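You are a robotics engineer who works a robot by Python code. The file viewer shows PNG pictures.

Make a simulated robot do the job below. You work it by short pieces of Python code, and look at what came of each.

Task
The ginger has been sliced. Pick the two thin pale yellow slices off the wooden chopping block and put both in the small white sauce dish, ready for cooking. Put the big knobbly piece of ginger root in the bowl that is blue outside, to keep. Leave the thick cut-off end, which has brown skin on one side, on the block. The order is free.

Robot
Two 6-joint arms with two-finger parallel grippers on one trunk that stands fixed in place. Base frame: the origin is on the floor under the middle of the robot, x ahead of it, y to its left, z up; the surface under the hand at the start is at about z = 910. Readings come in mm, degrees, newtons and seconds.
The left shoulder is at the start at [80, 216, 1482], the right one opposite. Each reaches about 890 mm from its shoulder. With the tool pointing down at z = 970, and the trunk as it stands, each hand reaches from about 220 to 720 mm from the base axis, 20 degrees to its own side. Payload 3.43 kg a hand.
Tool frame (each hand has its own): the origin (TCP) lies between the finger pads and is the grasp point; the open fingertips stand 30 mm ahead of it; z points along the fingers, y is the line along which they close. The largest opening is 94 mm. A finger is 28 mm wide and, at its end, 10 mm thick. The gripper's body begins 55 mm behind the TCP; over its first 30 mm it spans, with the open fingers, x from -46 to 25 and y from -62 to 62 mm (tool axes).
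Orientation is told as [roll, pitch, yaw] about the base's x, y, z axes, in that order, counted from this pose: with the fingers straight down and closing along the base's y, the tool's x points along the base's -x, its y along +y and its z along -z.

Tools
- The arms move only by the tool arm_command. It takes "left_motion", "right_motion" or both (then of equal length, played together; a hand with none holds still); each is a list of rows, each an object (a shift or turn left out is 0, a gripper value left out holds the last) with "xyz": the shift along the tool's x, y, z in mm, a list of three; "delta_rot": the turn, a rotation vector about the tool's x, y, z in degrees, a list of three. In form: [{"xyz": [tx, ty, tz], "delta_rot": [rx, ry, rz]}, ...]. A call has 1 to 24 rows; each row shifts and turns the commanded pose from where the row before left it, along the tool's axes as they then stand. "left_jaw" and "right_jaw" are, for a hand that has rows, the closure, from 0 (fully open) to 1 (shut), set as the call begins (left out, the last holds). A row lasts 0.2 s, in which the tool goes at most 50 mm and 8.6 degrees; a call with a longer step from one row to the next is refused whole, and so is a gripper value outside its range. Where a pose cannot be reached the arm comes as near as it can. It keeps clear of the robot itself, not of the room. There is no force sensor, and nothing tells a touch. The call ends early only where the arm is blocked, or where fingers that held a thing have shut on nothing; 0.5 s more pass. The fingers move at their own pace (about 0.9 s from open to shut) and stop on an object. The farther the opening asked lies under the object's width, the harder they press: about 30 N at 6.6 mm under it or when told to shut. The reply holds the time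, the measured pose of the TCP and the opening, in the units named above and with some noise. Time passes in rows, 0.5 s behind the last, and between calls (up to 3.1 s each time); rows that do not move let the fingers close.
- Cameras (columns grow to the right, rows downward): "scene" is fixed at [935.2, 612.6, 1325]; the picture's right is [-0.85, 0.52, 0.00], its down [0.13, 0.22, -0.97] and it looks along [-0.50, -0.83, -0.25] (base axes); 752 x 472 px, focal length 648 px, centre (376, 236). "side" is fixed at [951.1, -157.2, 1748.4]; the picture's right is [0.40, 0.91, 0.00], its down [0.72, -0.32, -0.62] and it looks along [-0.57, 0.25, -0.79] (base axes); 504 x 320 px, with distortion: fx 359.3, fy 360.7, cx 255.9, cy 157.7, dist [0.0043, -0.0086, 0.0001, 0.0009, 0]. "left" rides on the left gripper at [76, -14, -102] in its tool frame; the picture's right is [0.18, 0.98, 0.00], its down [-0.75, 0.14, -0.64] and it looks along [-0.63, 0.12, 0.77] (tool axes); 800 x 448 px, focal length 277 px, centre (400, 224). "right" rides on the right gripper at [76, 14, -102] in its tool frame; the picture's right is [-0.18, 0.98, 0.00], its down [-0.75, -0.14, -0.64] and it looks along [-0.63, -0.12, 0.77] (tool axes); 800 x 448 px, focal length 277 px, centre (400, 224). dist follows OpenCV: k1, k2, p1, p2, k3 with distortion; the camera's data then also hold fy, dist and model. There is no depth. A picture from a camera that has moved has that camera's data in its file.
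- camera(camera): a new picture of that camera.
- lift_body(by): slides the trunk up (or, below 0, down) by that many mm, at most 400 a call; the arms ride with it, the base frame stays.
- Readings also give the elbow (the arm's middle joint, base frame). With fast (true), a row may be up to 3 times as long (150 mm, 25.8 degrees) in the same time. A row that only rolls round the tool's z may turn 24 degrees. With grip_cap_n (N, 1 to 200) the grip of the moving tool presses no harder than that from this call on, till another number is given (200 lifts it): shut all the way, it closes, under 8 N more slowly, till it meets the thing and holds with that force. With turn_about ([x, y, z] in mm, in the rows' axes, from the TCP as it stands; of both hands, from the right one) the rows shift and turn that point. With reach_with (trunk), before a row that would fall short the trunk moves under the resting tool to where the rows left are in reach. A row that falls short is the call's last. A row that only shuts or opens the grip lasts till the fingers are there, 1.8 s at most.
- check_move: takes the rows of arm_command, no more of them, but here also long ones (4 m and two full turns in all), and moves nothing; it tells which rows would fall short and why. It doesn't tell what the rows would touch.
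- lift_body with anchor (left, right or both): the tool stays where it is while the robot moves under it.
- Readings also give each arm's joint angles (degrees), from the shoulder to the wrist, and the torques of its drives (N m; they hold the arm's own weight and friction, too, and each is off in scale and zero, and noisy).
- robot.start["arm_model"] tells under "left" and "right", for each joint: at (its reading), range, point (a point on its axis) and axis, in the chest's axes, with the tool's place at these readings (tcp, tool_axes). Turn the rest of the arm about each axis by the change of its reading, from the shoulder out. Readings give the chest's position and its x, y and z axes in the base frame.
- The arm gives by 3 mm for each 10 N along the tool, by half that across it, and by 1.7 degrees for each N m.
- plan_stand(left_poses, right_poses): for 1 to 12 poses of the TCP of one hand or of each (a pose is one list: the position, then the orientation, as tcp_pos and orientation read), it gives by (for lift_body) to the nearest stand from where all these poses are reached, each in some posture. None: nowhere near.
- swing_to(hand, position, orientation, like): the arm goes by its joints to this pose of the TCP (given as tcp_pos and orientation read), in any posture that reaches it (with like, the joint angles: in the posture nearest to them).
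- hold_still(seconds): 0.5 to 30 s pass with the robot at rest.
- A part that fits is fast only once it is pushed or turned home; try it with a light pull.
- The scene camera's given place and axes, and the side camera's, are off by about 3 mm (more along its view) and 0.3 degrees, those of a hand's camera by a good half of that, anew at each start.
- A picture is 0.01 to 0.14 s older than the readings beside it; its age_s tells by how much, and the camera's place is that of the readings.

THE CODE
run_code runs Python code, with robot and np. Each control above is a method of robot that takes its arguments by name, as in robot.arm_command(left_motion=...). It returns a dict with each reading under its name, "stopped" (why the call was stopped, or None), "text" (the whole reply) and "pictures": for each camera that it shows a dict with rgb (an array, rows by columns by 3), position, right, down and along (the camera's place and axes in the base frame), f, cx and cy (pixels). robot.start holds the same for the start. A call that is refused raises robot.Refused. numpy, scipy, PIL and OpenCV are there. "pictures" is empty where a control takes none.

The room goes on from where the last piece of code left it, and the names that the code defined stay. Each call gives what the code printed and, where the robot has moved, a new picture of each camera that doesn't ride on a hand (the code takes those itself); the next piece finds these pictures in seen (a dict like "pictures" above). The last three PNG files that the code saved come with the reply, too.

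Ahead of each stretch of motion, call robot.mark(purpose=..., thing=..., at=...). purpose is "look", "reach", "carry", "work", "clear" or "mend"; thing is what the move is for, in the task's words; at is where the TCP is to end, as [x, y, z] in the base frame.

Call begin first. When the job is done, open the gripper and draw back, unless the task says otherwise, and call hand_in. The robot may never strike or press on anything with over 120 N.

Request:
begin()

```text
The code runs in /workdir/runs/start0.
t: 0.0
left_tcp_pos: [682.8, 215.7, 1169.8]
left_orientation: [0.0, 0.0, 0.0]
left_finger_gap: 94.1
left_joint angles: [0.0, 49.4, 0.0, 65.8, 0.0, -115.2, 0.0]
left_joint torques: [-0.15, 25.39, 0.2, 9.85, 0.02, 0.21, 0.0]
left_elbow: [380.1, 213.8, 1276.5]
right_tcp_pos: [682.3, -215.9, 1162.1]
right_orientation: [0.0, 0.1, 0.1]
right_finger_gap: 94.0
right_joint angles: [0.0, 48.8, 0.0, 65.3, 0.0, -114.2, 0.0]
right_joint torques: [-0.89, 22.37, 0.13, 7.85, -0.47, 0.1, 0.44]
right_elbow: [376.1, -216.4, 1270.9]
trunk travel left (down, up): [-814.0, 26.0]
chest position: [1.3, 0.9, 1482.2]
chest axes: [[1.0, 0.0, -0.0004], [0.0, 1.0, 0.0], [0.0004, 0.0, 1.0]]
at 0 s; pictures: scene, side
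```

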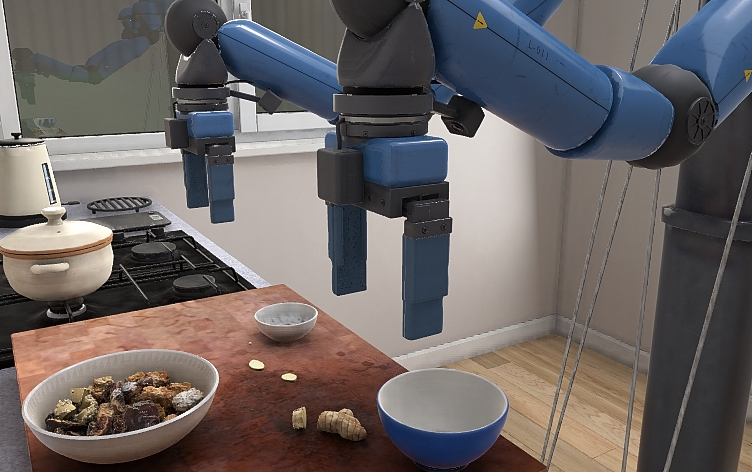

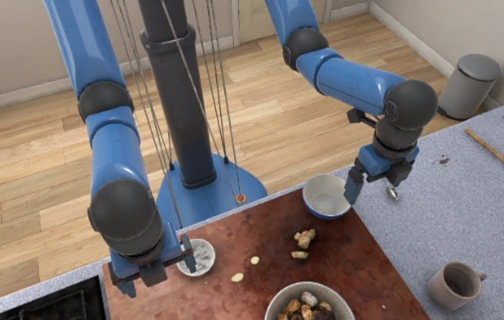

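```python
from PIL import Image
import json
print(robot.start.keys())
print(robot.start['arm_model'])
P={}
for c in ['scene','side','left','right']:
    r=robot.camera(camera=c)
    P[c]=r['pictures'][c]
    print(c,{k:v for k,v in P[c].items() if k!='rgb'})
P0=dict(P)
Image.fromarray(P['left']['rgb']).resize((1600,896),Image.LANCZOS).save('l.png')
Image.fromarray(P['right']['rgb']).resize((1600,896),Image.LANCZOS).save('r.png')
Image.fromarray(P['scene']['rgb']).crop((220,280,540,472)).resize((1600,960),Image.LANCZOS).save('s.png')
```

```text
dict_keys(['stopped', 'text', 't', 'left_tcp_pos', 'left_orientation', 'left_finger_gap', 'left_joint angles', 'left_joint torques', 'left_elbow', 'right_tcp_pos', 'right_orientation', 'right_finger_gap', 'right_joint angles', 'right_joint torques', 'right_elbow', 'trunk travel left (down, up)', 'chest position', 'chest axes', 'pictures', 'arm_model'])
{'left': {'at': [0.0, 49.35, 0.0, 65.83, 0.0, -115.17, 0.01], 'range': [[-107.0, 107.0], [-66.0, 124.0], [0.0, 0.0], [2.0, 147.0], [-164.0, 164.0], [-115.0, 115.0], [-172.0, 172.0]], 'point': [[79.4, 215.6, 102.1], [79.5, 215.6, 0.2], [162.0, 215.6, -70.6], [378.7, 215.6, -207.7], [486.4, 215.6, -197.9], [681.8, 215.6, -105.9], [681.8, 215.6, -175.9]], 'axis': [[-0.0004, 0.0, 1.0], [0.0, -1.0, 0.0], [0.0, 0.0, 0.0], [0.0, -1.0, 0.0], [-0.9048, 0.0, -0.4258], [0.0, -1.0, 0.0], [-0.0006, 0.0, 1.0]], 'slides': [False, False, False, False, False, False, False], 'tcp': [681.9, 215.6, -310.9], 'tool_axes': [[-1.0, -0.0001, -0.0006], [-0.0001, 1.0, 0.0], [0.0006, 0.0, -1.0]]}, 'right': {'at': [0.0, 48.83, 0.0, 65.35, -0.01, -114.17, -0.02], 'range': [[-107.0, 107.0], [-66.0, 124.0], [0.0, 0.0], [2.0, 147.0], [-164.0, 164.0], [-115.0, 115.0], [-172.0, 172.0]], 'point': [[79.4, -215.6, 102.1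], [79.5, -215.6, 0.2], [161.3, -215.6, -71.3], [376.7, -215.6, -210.4], [484.6, -215.6, -202.5], [681.6, -215.6, -114.0], [681.6, -215.6, -184.0]], 'axis': [[0.0004, 0.0, -1.0], [0.0001, -1.0, 0.0], [0.0, 0.0, 0.0], [0.0001, -1.0, 0.0], [0.9122, 0.0, 0.4098], [-0.0001, -1.0, 0.0002], [0.0004, -0.0002, -1.0]], 'slides': [False, False, False, False, False, False, False], 'tcp': [681.7, -215.6, -319.0], 'tool_axes': [[-1.0, -0.0002, -0.0004], [-0.0002, 1.0, -0.0002], [0.0004, -0.0002, -1.0]]}}
scene {'position': array([ 935.2,  612.6, 1325. ]), 'right': array([-0.8536,  0.521 ,  0.    ]), 'down': array([ 0.1323,  0.2167, -0.9672]), 'along': array([-0.5039, -0.8256, -0.2539]), 'f': 648.4, 'cx': 376.0, 'cy': 236.0, 'age_s': 0.084}
side {'position': array([ 951.1, -157.2, 1748.4]), 'right': array([0.4041, 0.9147, 0.    ]), 'down': array([ 0.7184, -0.3174, -0.619 ]), 'along': array([-0.5662,  0.2501, -0.7854]), 'f': 359.3, 'cx': 255.9, 'cy': 157.7, 'fy': 360.7, 'dist': array([ 0.0043, -0.0086,  0.0001,  0.0009,  0.    ]), 'model': 'radial', 'age_s': 0.049}
left {'position': array([ 606.2,  202.3, 1272.6]), 'right': array([-1.839e-01,  9.830e-01,  9.000e-04]), 'down': array([0.7538, 0.1405, 0.6418]), 'along': array([ 0.6308,  0.1187, -0.7669]), 'f': 277.2, 'cx': 400.0, 'cy': 224.0, 'age_s': 0.028}
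right {'position': array([ 607.6, -200.3, 1263.7]), 'right': array([ 0.1837,  0.983 , -0.0017]), 'down': array([ 0.7548, -0.1399,  0.6408]), 'along': array([ 0.6296, -0.1189, -0.7677]), 'f': 277.2, 'cx': 400.0, 'cy': 224.0, 'age_s': 0.016}
at 0 s; pictures: l.png, r.png, s.png
```

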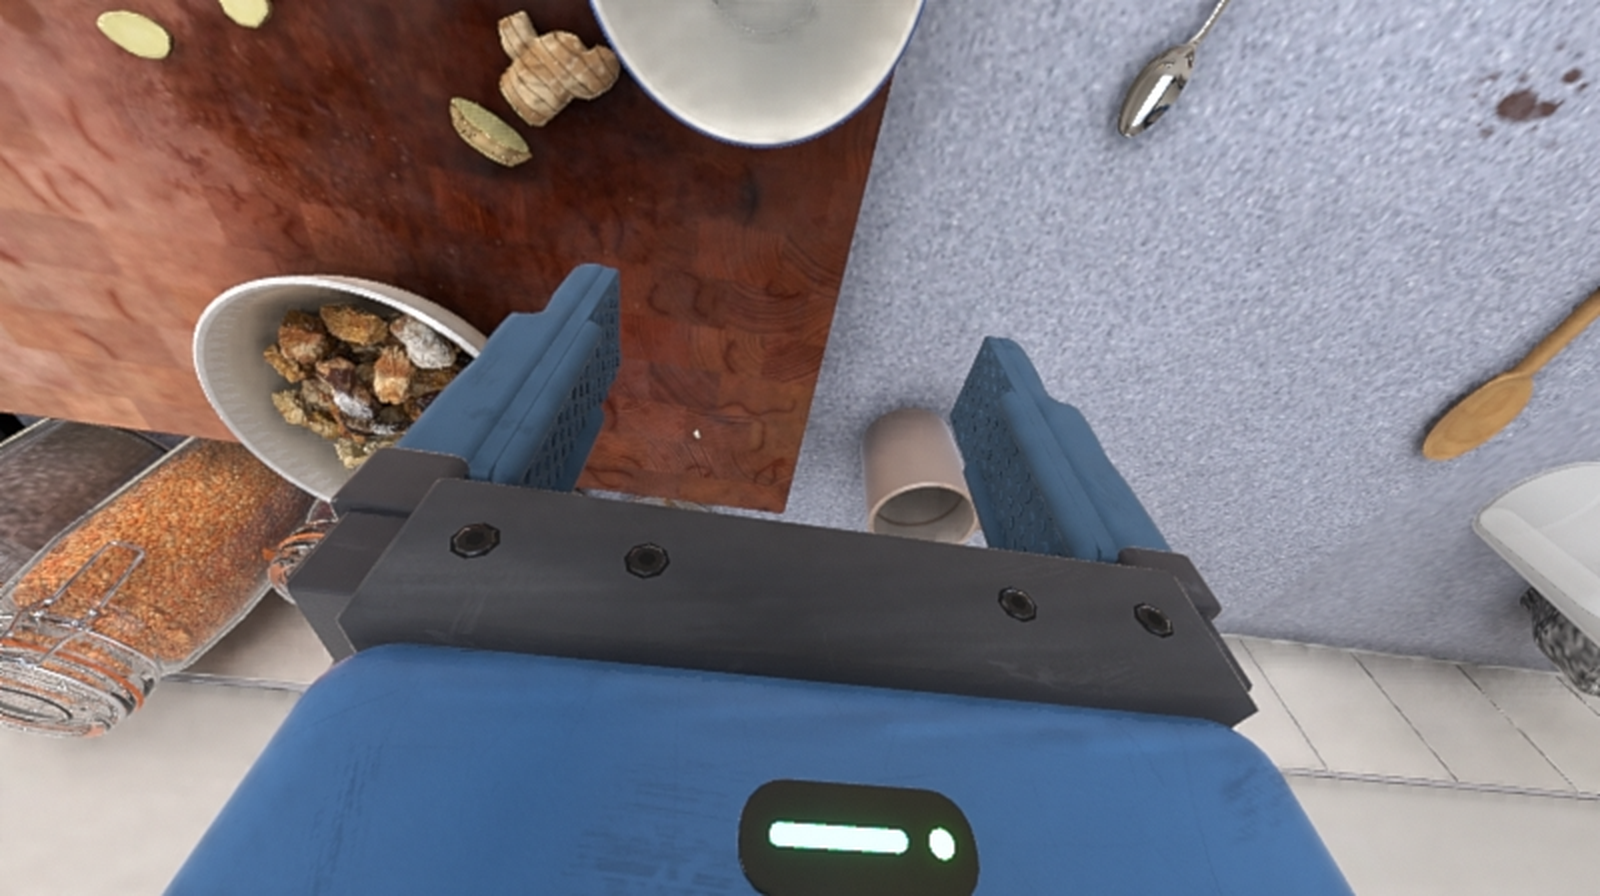

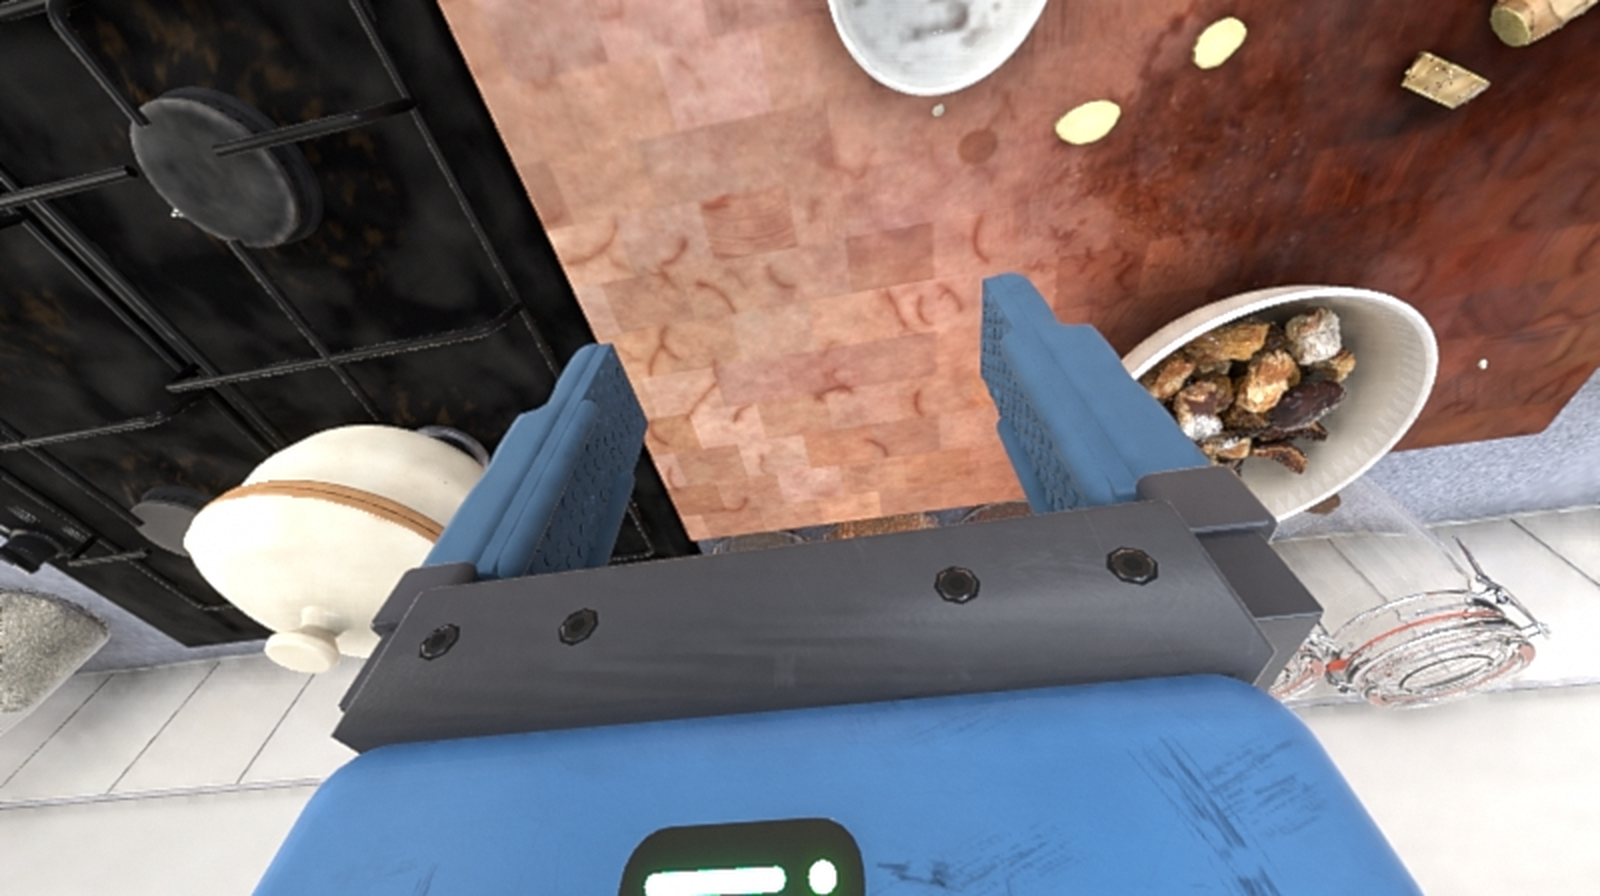

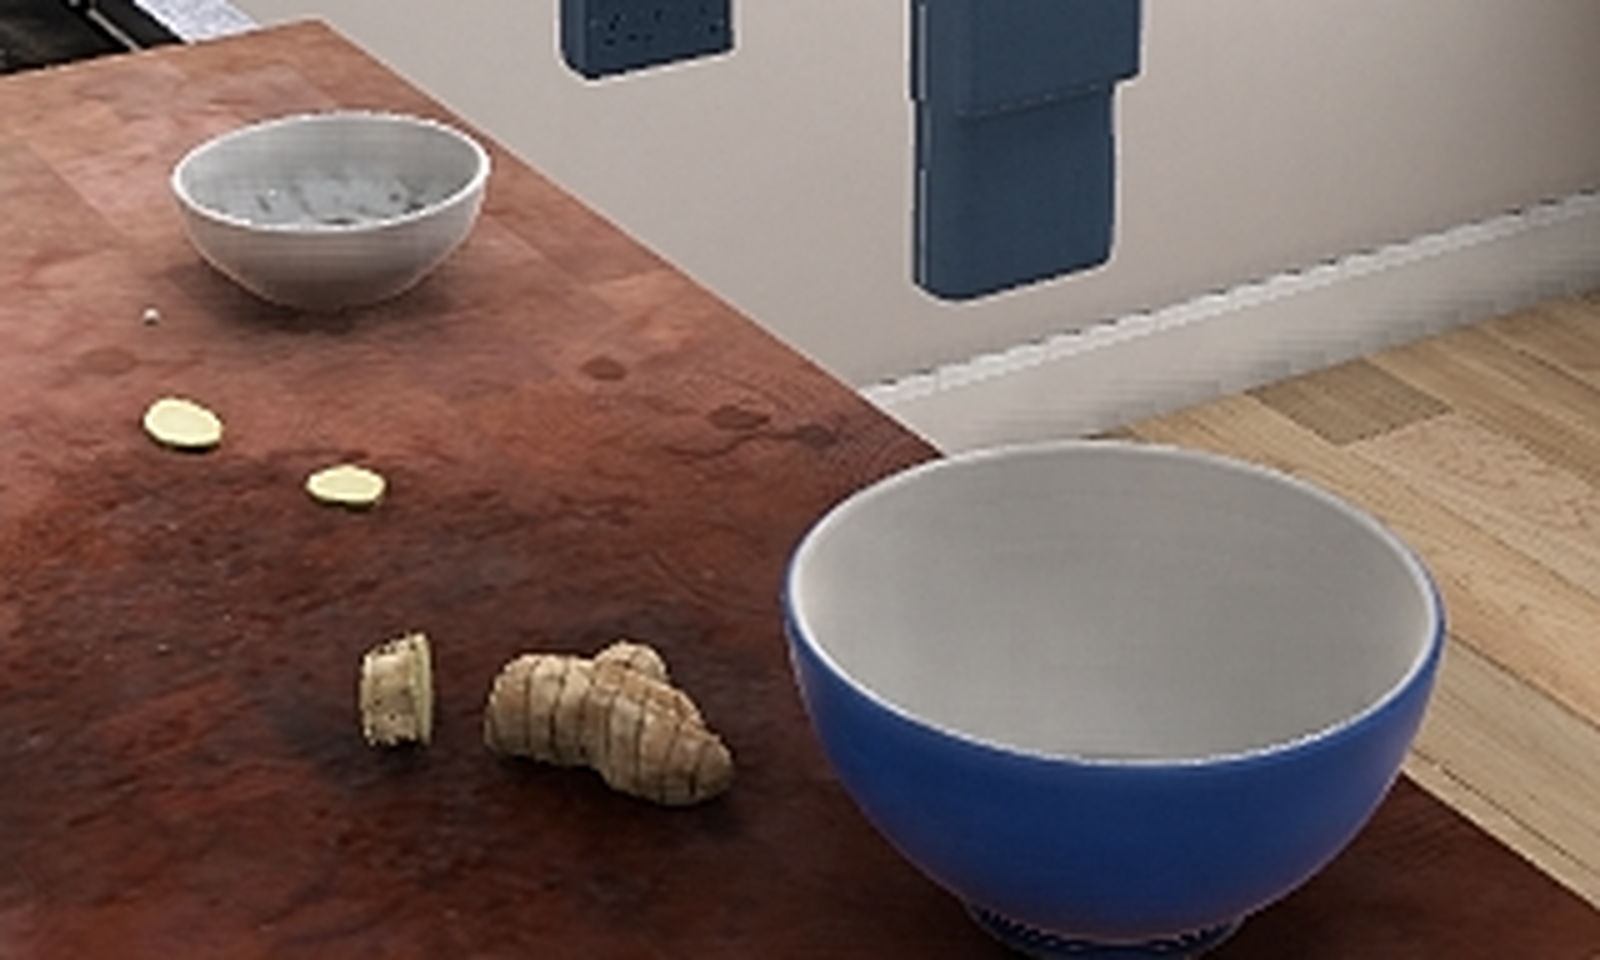

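```python
import cv2
def ray(c,u,v):
    fy=c.get('fy',c['f'])
    x=(u-c['cx'])/c['f']; y=(v-c['cy'])/fy
    if 'dist' in c:
        K=np.array([[c['f'],0,c['cx']],[0,fy,c['cy']],[0,0,1]])
        x,y=cv2.undistortPoints(np.array([[[u,v]]],float),K,np.array(c['dist'])).ravel()
    d=np.array(c['along'])+x*np.array(c['right'])+y*np.array(c['down'])
    return np.array(c['position'],float),d/np.linalg.norm(d)
def tri(obs):
    A=np.zeros((3,3));b=np.zeros(3);R=[]
    for c,u,v in obs:
        o,d=ray(c,u,v);M=np.eye(3)-np.outer(d,d);A+=M;b+=M@o;R.append((o,M))
    p=np.linalg.solve(A,b)
    return p,[round(float(np.linalg.norm(M@(p-o))),1) for o,M in R]
def onz(c,u,v,z):
    o,d=ray(c,u,v);return o+d*(z-o[2])/d[2]
def proj(c,p):
    q=np.array(p,float)-c['position'];z=q@c['along'];x=q@c['right']/z;y=q@c['down']/z
    if 'dist' in c:
        k1,k2,p1,p2,k3=c['dist'];r2=x*x+y*y;s=1+k1*r2+k2*r2*r2
        x,y=x*s+2*p1*x*y+p2*(r2+2*x*x),y*s+p1*(r2+2*y*y)+2*p2*x*y
    return np.stack([c['cx']+c['f']*x,c['cy']+c.get('fy',c['f'])*y],-1)
def blob(c,u,v,r=20,thr=None):
    im=c['rgb'].astype(float);g=im[...,1]
    u=int(u);v=int(v)
    y0=max(0,v-r);x0=max(0,u-r)
    sub=g[y0:v+r,x0:u+r]
    t=(np.median(sub)+g[v,u])/2 if thr is None else thr
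    n,l=cv2.connectedComponents((sub>t).astype(np.uint8))
    m=l==l[v-y0,u-x0]
    ys,xs=np.nonzero(m)
    return xs+x0+0.5,ys+y0+0.5
for nm,ob in {'A':[('scene',256,364),('side',237,277),('left',67,17),('right',544,61)],'B':[('scene',289,377),('side',254,260),('right',610,21)]}.items():
    O=[]
    for c,u,v in ob:
        xs,ys=blob(P[c],u,v,25 if c in('left','right') else 14);O.append((P[c],xs.mean(),ys.mean()));print(c,len(xs),xs.mean(),ys.mean())
    print(nm,tri(O))
print('crumb',tri([(P['scene'],220+151/5,280+316/5),(P['right'],469,55)]))
print('crumb2',tri([(P['left'],348.3,217),(P['right'],741.5,182)]))
print('corner',tri([(P['left'],784/2,512/2),(P['right'],1545/2,432/2)]))
Image.fromarray(P['side']['rgb']).crop((160,160,400,320)).resize((1440,960),Image.LANCZOS).save('s.png')
```

```text
scene 104 256.47115384615387 364.6057692307692
side 67 237.72388059701493 277.3358208955224
left 547 67.5018281535649 16.872943327239486
right 469 544.1567164179105 61.06716417910448
A (array([678.81567506, -80.25681688, 972.09776426]), [3.7, 0.8, 3.2, 0.8])
scene 80 289.4125 376.85
side 45 254.8111111111111 260.4111111111111
right 427 609.5772833723653 21.29625292740047
B (array([659.36345049, -30.5857286 , 973.30568071]), [1.8, 0.8, 1.2])
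crumb (array([ 663.42763556, -147.64727579,  971.40212856]), [1.7, 1.7])
crumb2 (array([857.25094078, 175.87889736, 970.06115988]), [1.2, 1.2])
corner (array([925.11363162, 249.12423426, 968.92789858]), [1.4, 1.4])
at 0 s; pictures: s.png
```

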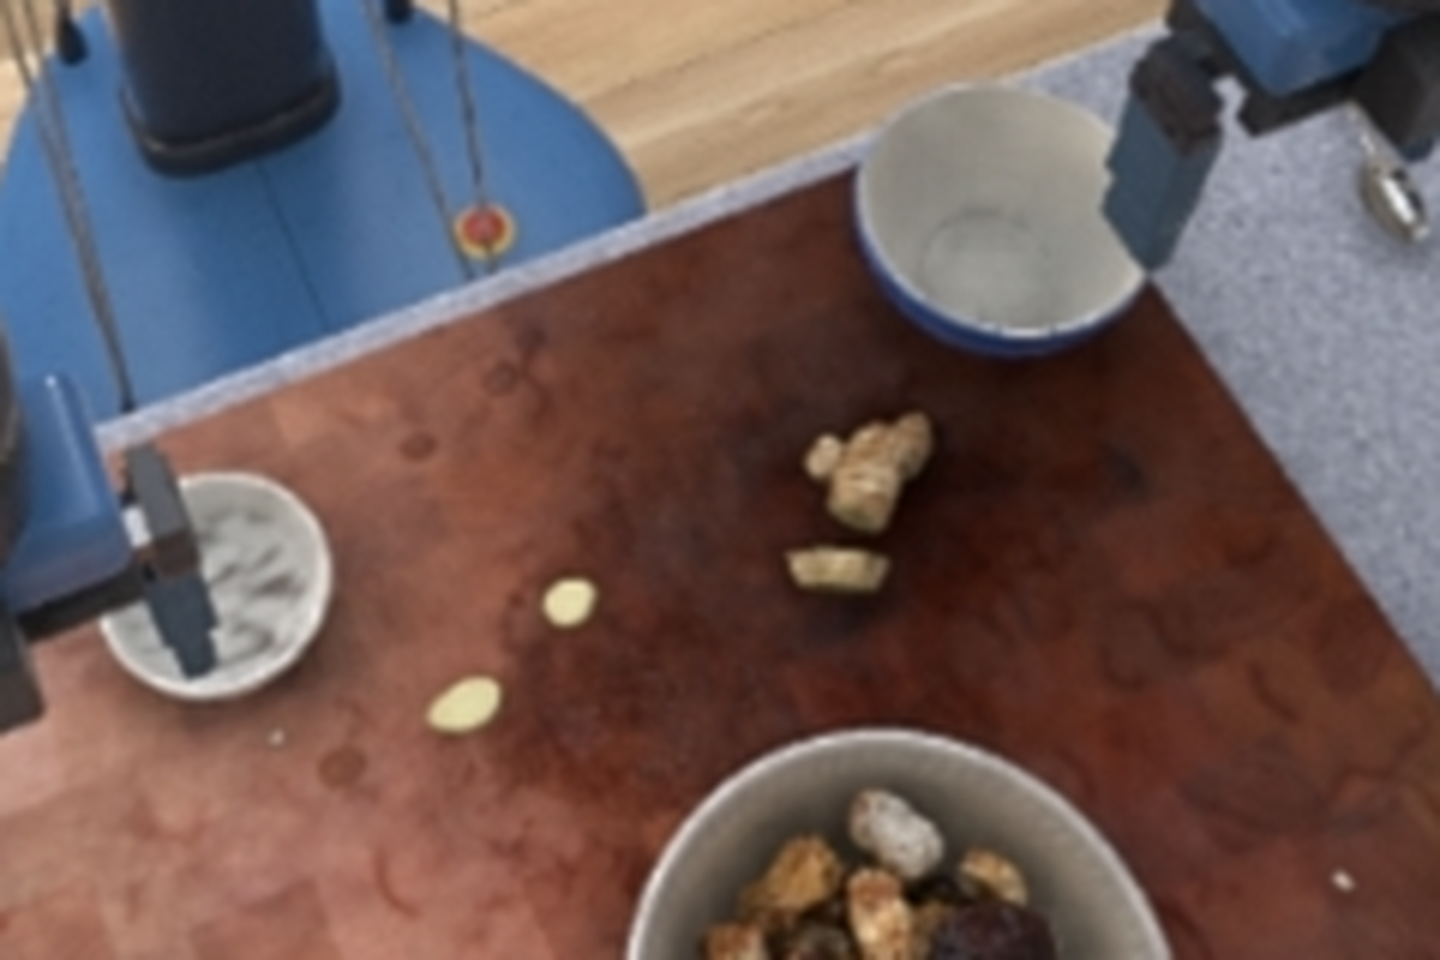

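```python
from PIL import ImageDraw
from scipy.optimize import least_squares
def ortho(c,x0,x1,y0,y1,z,s=4,grid=20):
    # image up = +x, image left = +y
    xs=x1-(np.arange(int((x1-x0)*s))+.5)/s; ys=y1-(np.arange(int((y1-y0)*s))+.5)/s
    X,Y=np.meshgrid(xs,ys,indexing='ij')
    uv=proj(c,np.stack([X,Y,np.full_like(X,z)],-1))-0.5
    im=cv2.remap(c['rgb'],uv[...,0].astype(np.float32),uv[...,1].astype(np.float32),cv2.INTER_CUBIC)
    I=Image.fromarray(im);d=ImageDraw.Draw(I,'RGBA')
    if grid:
        for x in range(int(np.ceil(x0/grid)*grid),int(x1),grid):
            d.line([(0,(x1-x)*s),(I.width,(x1-x)*s)],fill=(0,255,255,70));d.text((2,(x1-x)*s),str(x),fill=(0,255,0,255))
        for y in range(int(np.ceil(y0/grid)*grid),int(y1),grid):
            d.line([((y1-y)*s,0),((y1-y)*s,I.height)],fill=(0,255,255,70));d.text(((y1-y)*s+2,2),str(y),fill=(0,255,0,255))
    return I
def hcat(L):
    W=sum(i.width for i in L);H=max(i.height for i in L);o=Image.new('RGB',(W,H));x=0
    for i in L:o.paste(i,(x,0));x+=i.width
    return o
def circ(obs,init):
    def res(p):
        return [np.linalg.norm(onz(c,u,v,p[2])[:2]-p[:2])-p[3] for c,u,v in obs]
    s=least_squares(res,init);return s.x,np.round(s.fun,1)
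S=lambda u,v:(P['scene'],220+u/5,280+v/5)
D=lambda u,v:(P['side'],160+u/6,160+v/6)
Lc=lambda u,v:(P['left'],u/2,v/2)
Rc=lambda u,v:(P['right'],u/2,v/2)
print('dish',circ([S(172,184),S(489,165),S(340,113),S(320,231),S(220,220),S(440,208),S(240,127),D(332,575),D(210,697),D(225,473),D(130,668),D(300,660),Rc(925,95),Rc(830,10),Rc(1045,5),Rc(860,62),Rc(1000,62)],[610,-150,1000,48]))
print('bowl',circ([S(783,605),S(1445,620),S(1110,438),S(1130,768),S(900,718),S(1350,722),S(900,477),S(1320,482),D(856,185),D(975,84),D(1020,338),D(900,280),Lc(765,147),Lc(592,5),Lc(925,5),Lc(660,108),Lc(870,95)],[560,180,1050,75]))
hcat([ortho(P[c],610,740,30,160,985,4) for c in ['left','side','right']]).save('a.png')
hcat([ortho(P[c],620,720,-115,0,973,4.5,10) for c in ['left','side','right']]).save('b.png')
```

```text
dish (array([ 610.49234177, -149.57543529, 1001.35318839,   42.15231257]), array([ 1.5, -0.9,  0.6,  1.2,  1.8, -0.5,  2. ,  0.1, -0.3,  0.6, -0.8,
        1.5, -1.8, -0.2, -0.6, -1.9, -2.1]))
bowl (array([ 600.74639024,  184.63690712, 1029.56943377,   59.40783101]), array([ 2.9, -0.6,  2.1,  1.1,  2. , -1.8, -0.5,  1.3,  1.2, -1.8,  0.6,
       -1.1, -1.6, -2.9,  1.6, -1.9, -0.7]))
at 0 s; pictures: a.png, b.png
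```

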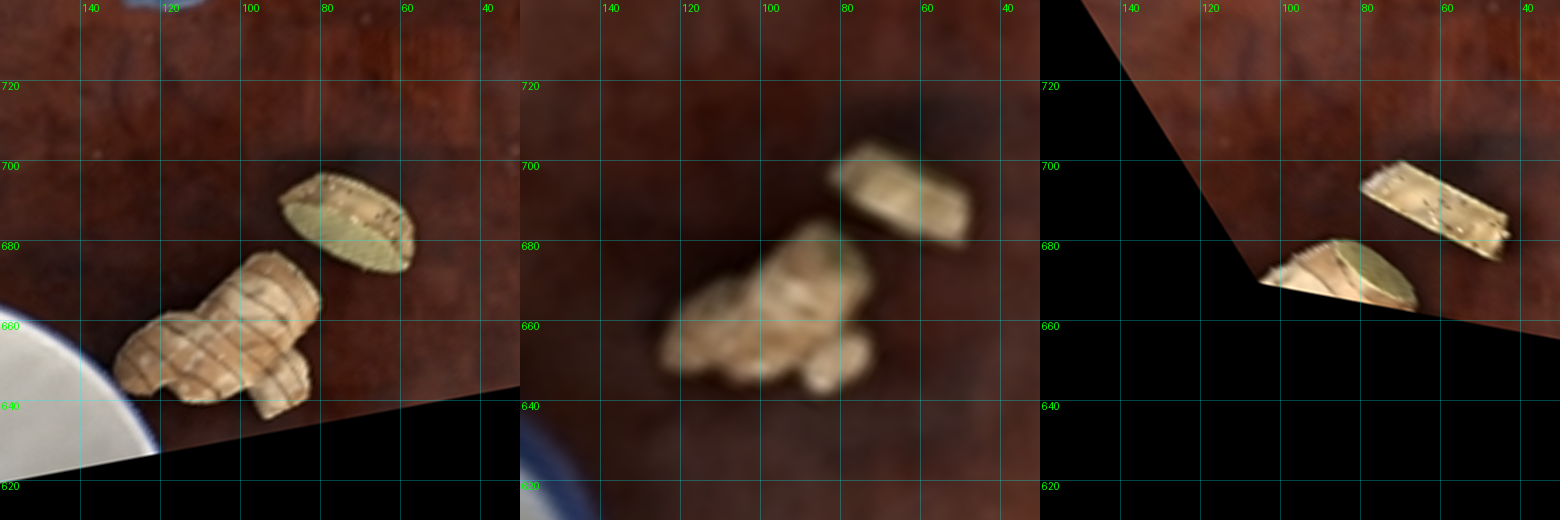

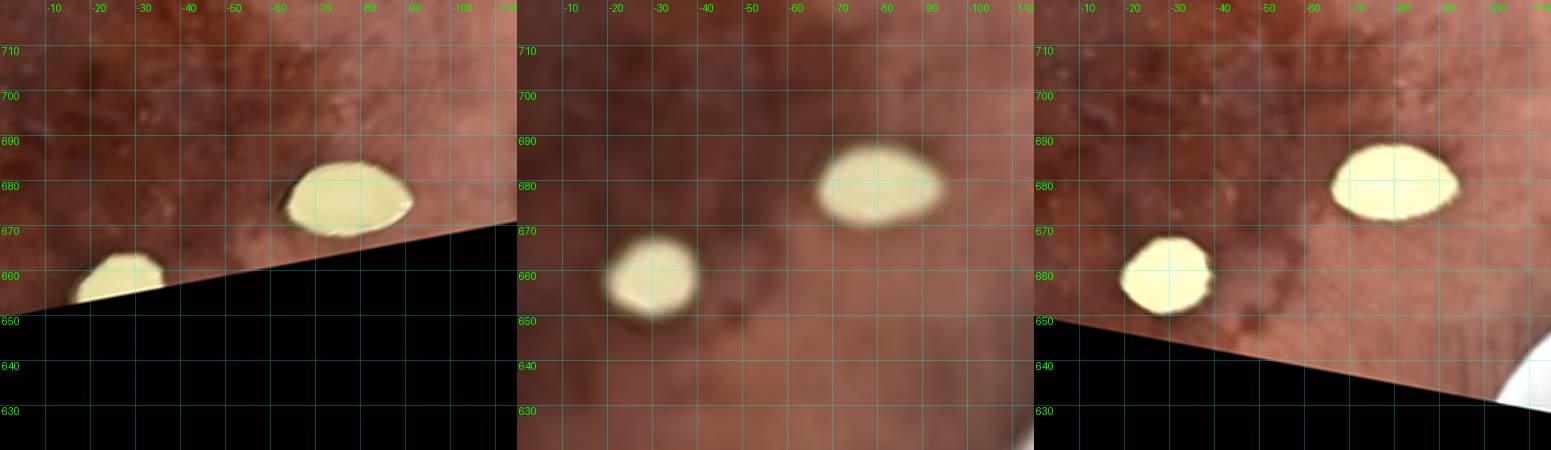

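```python
from scipy.spatial.transform import Rotation as Ro, Slerp
R0=np.diag([-1.,1,-1])
def RM(o): return Ro.from_euler('xyz',o,degrees=True).as_matrix()@R0
def state(h,n=4):
    rs=[robot.camera(camera=h) for _ in range(n)]
    return rs
r=robot.camera(camera='right');print(r.keys());print(r['text'])
print(robot.plan_stand(right_poses=[[679,-80,999,0,0,90],[659,-30,999,0,0,90],[610,-150,1060,0,0,90],[610,-150,1010,0,0,90]],left_poses=[[660,98,1002,0,0,-53],[601,185,1090,0,0,-53],[601,185,1015,0,0,-53]])['text'])
def rows_between(poses):
    out=[]
    for (p0,A),(p1,B) in zip(poses[:-1],poses[1:]):
        out.append({'xyz':[float(v) for v in A.T@(np.array(p1)-p0)],'delta_rot':[float(v) for v in Ro.from_matrix(A.T@B).as_rotvec(degrees=True)]})
    return out
st=robot.start
ps=[(np.array(st['right_tcp_pos']),RM(st['right_orientation']))]+[(np.array(p[:3],float),RM(p[3:])) for p in [[679,-80,1060,0,0,90],[679,-80,998,0,0,90],[679,-80,1050,0,0,90],[610,-150,1050,0,0,90],[610,-150,1010,0,0,90],[659,-30,1050,0,0,90],[659,-30,998,0,0,90]]]
print(robot.check_move(right_motion=rows_between(ps))['text'])
ps=[(np.array(st['left_tcp_pos']),RM(st['left_orientation']))]+[(np.array(p[:3],float),RM(p[3:])) for p in [[660,98,1070,0,0,-53],[660,98,1002,0,0,-53],[660,98,1090,0,0,-53],[601,185,1090,0,0,-53],[601,185,1015,0,0,-53],[601,185,1130,0,0,-53]]]
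print(robot.check_move(left_motion=rows_between(ps))['text'])
```

```text
dict_keys(['stopped', 'text', 'taken', 'pictures'])
taken
by: None
every row is in reach
left hand would fall short: row 4, 6 (row 4: joint 5 at its end (1 is at the shoulder); short by 6.0 mm and 0.0 degrees; no clear posture reaches the last pose from here; it does with the tool turned by [9.0, -12.0, 0.0] degrees about the base axes; with reach_with the robot looks for a place from which the rows are in reach)
at 0 s; pictures: scene, side
```

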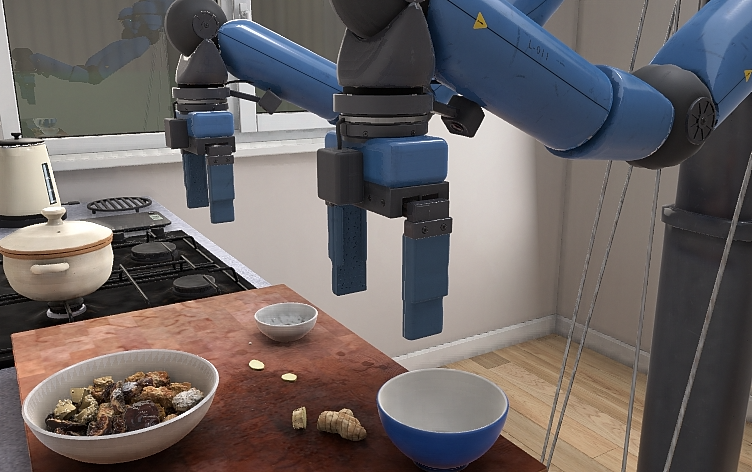

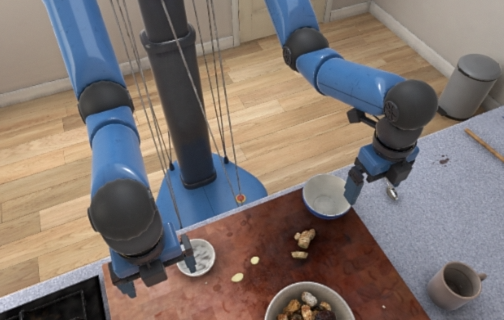

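```python
from scipy.interpolate import PchipInterpolator
CMD={h:(np.array(st[h+'_tcp_pos'],float),RM([0,0,0])) for h in('left','right')}
def path(h,wps,ori=None,vmax=35,wmax=7.5,nmin=3):
    p0,A=CMD[h];W=np.array([p0]+[np.array(w,float) for w in wps])
    B=A if ori is None else RM(ori)
    s=np.r_[0,np.cumsum(np.linalg.norm(np.diff(W,axis=0),axis=1)+1e-6)]
    f=PchipInterpolator(s/s[-1],W);sl=Slerp([0,1],Ro.from_matrix([A,B]))
    for n in range(nmin,25):
        t=(np.arange(n)+.5);k=min(3,n/2);v=np.minimum(1,np.minimum(t,n-t)/k);u=np.clip(np.r_[0,np.cumsum(v)]/v.sum(),0,1)
        ps=[(f(x),sl(x).as_matrix()) for x in u];rows=rows_between(ps)
        if max(np.linalg.norm(r['xyz']) for r in rows)<=vmax and max(np.linalg.norm(r['delta_rot']) for r in rows)<=wmax:break
    return rows,ps[-1]
def show(r,h):
    print('t',r['t'],'stopped',r['stopped'],'cmd',np.round(CMD[h][0],1),'pos',r[h+'_tcp_pos'],r[h+'_orientation'],'gap',r[h+'_finger_gap'],'\n q',r[h+'_joint angles'],'tau',r[h+'_joint torques'],'chest',r['chest position'])
def go(h,wps,ori=None,gap=None,cap=None,**k):
    rows,end=path(h,wps,ori,**k)
    c=robot.check_move(**{h+'_motion':rows})['text']
    if 'every row' not in c: raise Exception(c)
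    a={h+'_motion':rows}
    if gap is not None:a[h+'_jaw']=float(np.clip(1-gap/94,0,1))
    if cap is not None:a['grip_cap_n']=cap
    r=robot.arm_command(**a);CMD[h]=end;show(r,h);return r
def grip(h,gap,cap=None,n=1):
    a={h+'_motion':[{'xyz':[0,0,0]}]*n,h+'_jaw':float(np.clip(1-gap/94,0,1))}
    if cap is not None:a['grip_cap_n']=cap
    r=robot.arm_command(**a);show(r,h);return r
def pic(c): return robot.camera(camera=c)['pictures'][c]
def sv(c,name,box=None,s=2):
    I=Image.fromarray(c['rgb'])
    if box:I=I.crop(box)
    I.resize((int(I.width*s),int(I.height*s)),Image.LANCZOS).save(name)
robot.mark(purpose='reach',thing='thin pale yellow ginger slice (the longer one)',at=[679,-80,1000])
r=go('right',[[679,-80,1050]],[0,0,90],gap=36)
print(r['text'])
R1=pic('right');print({k:v for k,v in R1.items() if k!='rgb'});sv(R1,'r.png')
```

```text
t 3.7 stopped None cmd [ 679.  -80. 1050.] pos [679.1, -79.9, 1050.3] [0.1, -0.1, 89.8] gap 35.8 
 q [-12.8, 48.2, 0.0, 46.3, 0.0, -94.5, -77.1] tau [-0.76, 21.98, 0.03, 8.35, -0.47, 0.02, 0.49] chest [1.4, 1.0, 1482.2]
t: 3.7
left_tcp_pos: [683.3, 215.9, 1169.3]
left_orientation: [0.0, 0.0, 0.0]
left_finger_gap: 94.1
left_joint angles: [0.0, 49.4, 0.0, 65.6, 0.0, -115.0, 0.0]
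left_joint torques: [-0.57, 25.62, 0.29, 8.93, -0.04, 0.12, -0.02]
left_elbow: [380.6, 216.4, 1274.9]
right_tcp_pos: [679.1, -79.9, 1050.3]
right_orientation: [0.1, -0.1, 89.8]
right_finger_gap: 35.8
right_joint angles: [-12.8, 48.2, 0.0, 46.3, 0.0, -94.5, -77.1]
right_joint torques: [-0.76, 21.98, 0.03, 8.35, -0.47, 0.02, 0.49]
right_elbow: [367.6, -152.4, 1267.8]
right joints allow a turn about the tool's z of: [250.0, -90.0]
trunk travel left (down, up): [-814.0, 26.0]
chest position: [1.4, 1.0, 1482.2]
chest axes: [[1.0, 0.0, -0.0004], [0.0, 1.0, -0.0001], [0.0004, 0.0001, 1.0]]
{'position': array([ 664.9, -155.3, 1152.6]), 'right': array([-9.825e-01,  1.863e-01,  9.000e-04]), 'down': array([0.1434, 0.7533, 0.6419]), 'along': array([ 0.119 ,  0.6308, -0.7667]), 'f': 277.2, 'cx': 400.0, 'cy': 224.0, 'age_s': 0.038}
at 4 s; pictures: scene, side, r.png
```

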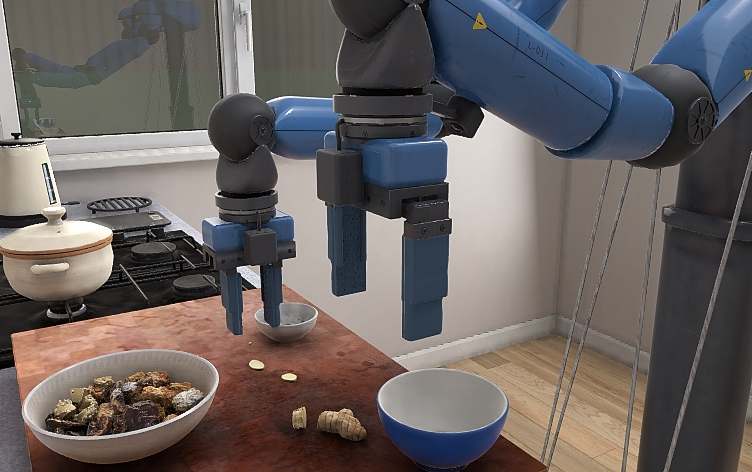

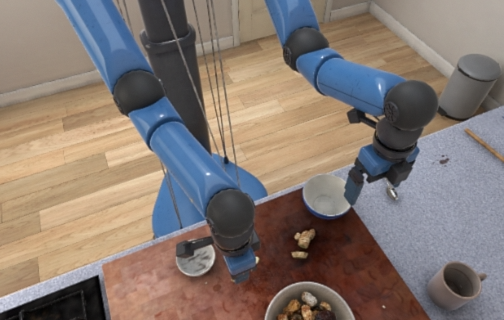

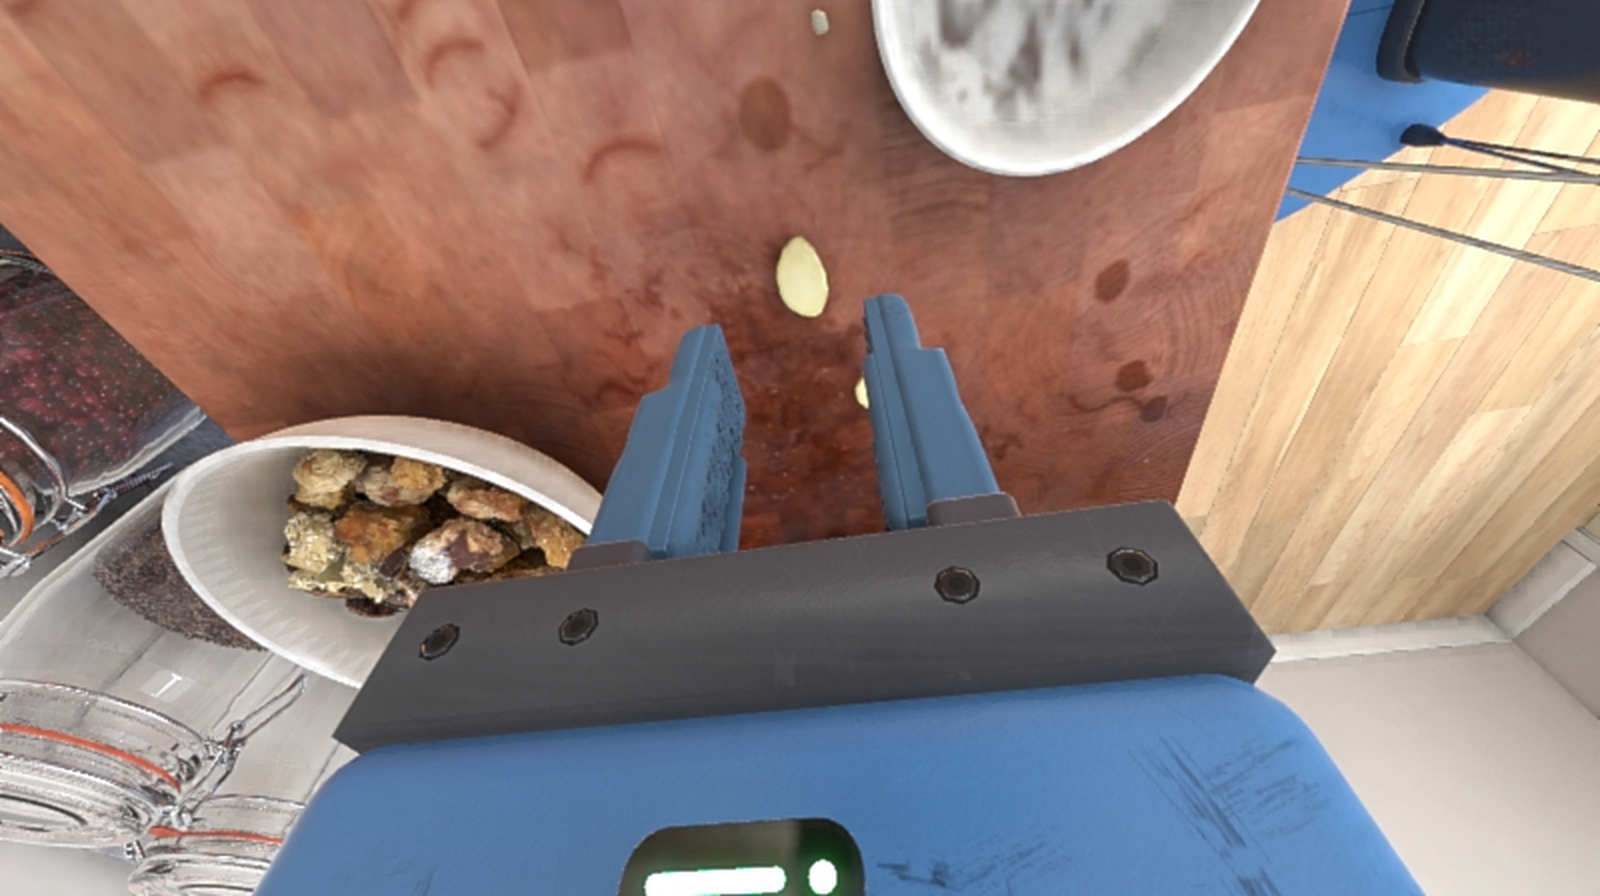

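```python
def avgpic(c,n=6):
    L=[pic(c) for _ in range(n)];o=dict(L[0])
    o['rgb']=np.mean([l['rgb'] for l in L],0).round().astype(np.uint8)
    for k in('position','right','down','along'):o[k]=np.mean([l[k] for l in L],0)
    print(np.std([l['position'] for l in L],0));return o
R1=avgpic('right');print(R1['position'])
xs,ys=blob(R1,401,138,35)
print('A',tri([(R1,xs.mean(),ys.mean()),(P0['right'],544.16,61.07)]))
def match(c1,c2,pts,z=970,h=14,s=2):
    out=[]
    for x,y in pts:
        a=np.array(ortho(c1,x-h,x+h,y-h,y+h,z,s,0).convert('L'),np.float32);b=np.array(ortho(c2,x-h-8,x+h+8,y-h-8,y+h+8,z,s,0).convert('L'),np.float32)
        hp=lambda i:cv2.GaussianBlur(i,(0,0),1.2)-cv2.GaussianBlur(i,(0,0),8)
        m=cv2.matchTemplate(hp(b),hp(a),cv2.TM_CCOEFF_NORMED);i,j=np.unravel_index(m.argmax(),m.shape)
        if not(0<i<m.shape[0]-1 and 0<j<m.shape[1]-1) or m.max()<.7:continue
        di=.5*(m[i-1,j]-m[i+1,j])/(m[i-1,j]-2*m[i,j]+m[i+1,j]);dj=.5*(m[i,j-1]-m[i,j+1])/(m[i,j-1]-2*m[i,j]+m[i,j+1])
        u1=proj(c1,[x,y,z]);u2=proj(c2,[x-((i+di)/s-8),y-((j+dj)/s-8),z])
        out.append((u1,u2,m.max()))
    return out
M=match(R1,P0['right'],[(x,y) for x in range(670,830,20) for y in range(-150,-60,20)])
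for u1,u2,q in M:
    p,e=tri([(R1,*u1),(P0['right'],*u2)]);print(np.round(p,1),e,round(float(q),2))
def overlay(c,tcp,Rm,gap,box,s,name):
    I=Image.fromarray(c['rgb']).crop(box);I=I.resize((I.width*s,I.height*s),Image.LANCZOS);d=ImageDraw.Draw(I)
    for sg in(1,-1):
        q=[(proj(c,np.array(tcp)+Rm@np.array([x,sg*(gap/2+y),30]))-box[:2])*s for x,y in[(14,0),(14,10),(-14,10),(-14,0),(14,0)]]
        d.line([tuple(v) for v in q],fill=(255,0,0))
    I.save(name)
overlay(R1,r['right_tcp_pos'],RM(r['right_orientation']),35.8,(310,100,490,240),7,'a.png')
hcat([ortho(c,640,720,-130,-40,972,8,10) for c in [R1,P0['right']]]).save('b.png')
overlay(seen['scene'],r['right_tcp_pos'],RM(r['right_orientation']),35.8,(200,280,340,400),8,'c.png')
```

```text
[0.00000000e+00 2.84217094e-14 2.27373675e-13]
[ 664.9 -155.3 1152.6]
A (array([677.67977507, -82.32538366, 978.49050612]), [0.2, 0.2])
[ 670.  -131.5  978.1] [0.4, 0.4] 0.74
[ 669.9 -111.7  975.9] [0.2, 0.2] 0.92
[669.8 -93.  978. ] [0.1, 0.1] 0.92
[669.8 -74.  978.4] [0.1, 0.1] 0.92
[ 689.5 -130.9  975. ] [0.3, 0.3] 0.97
[ 689.3 -111.7  975.8] [0.2, 0.2] 0.93
[688.5 -94.1 980.9] [0.2, 0.2] 0.98
[688.5 -75.2 981.2] [0.0, 0.0] 0.98
[ 709.2 -130.8  974.2] [0.3, 0.3] 0.96
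[ 708.7 -111.7  975.9] [0.3, 0.3] 0.95
[707.9 -93.3 978.7] [0.2, 0.2] 0.94
[ 729.2 -130.6  973.1] [0.4, 0.4] 0.97
[ 727.9 -111.9  976.8] [0.4, 0.4] 0.94
[725.7 -94.6 982.3] [0.2, 0.2] 0.96
[724.1 -77.7 986.5] [0.0, 0.0] 0.76
[ 750.6 -150.1  969.8] [0.4, 0.4] 0.97
[743.1 -95.7 985.3] [0.3, 0.3] 0.78
[738.9 -81.2 994.2] [0.1, 0.1] 0.89
[ 771.2 -149.9  968.8] [0.4, 0.4] 0.98
[767.8 -72.3 974.5] [0.4, 0.4] 0.75
[ 791.3 -149.9  968.7] [0.3, 0.3] 0.94
[ 812.4 -149.8  967.3] [0.2, 0.2] 0.97
at 4 s; pictures: a.png, b.png, c.png
```

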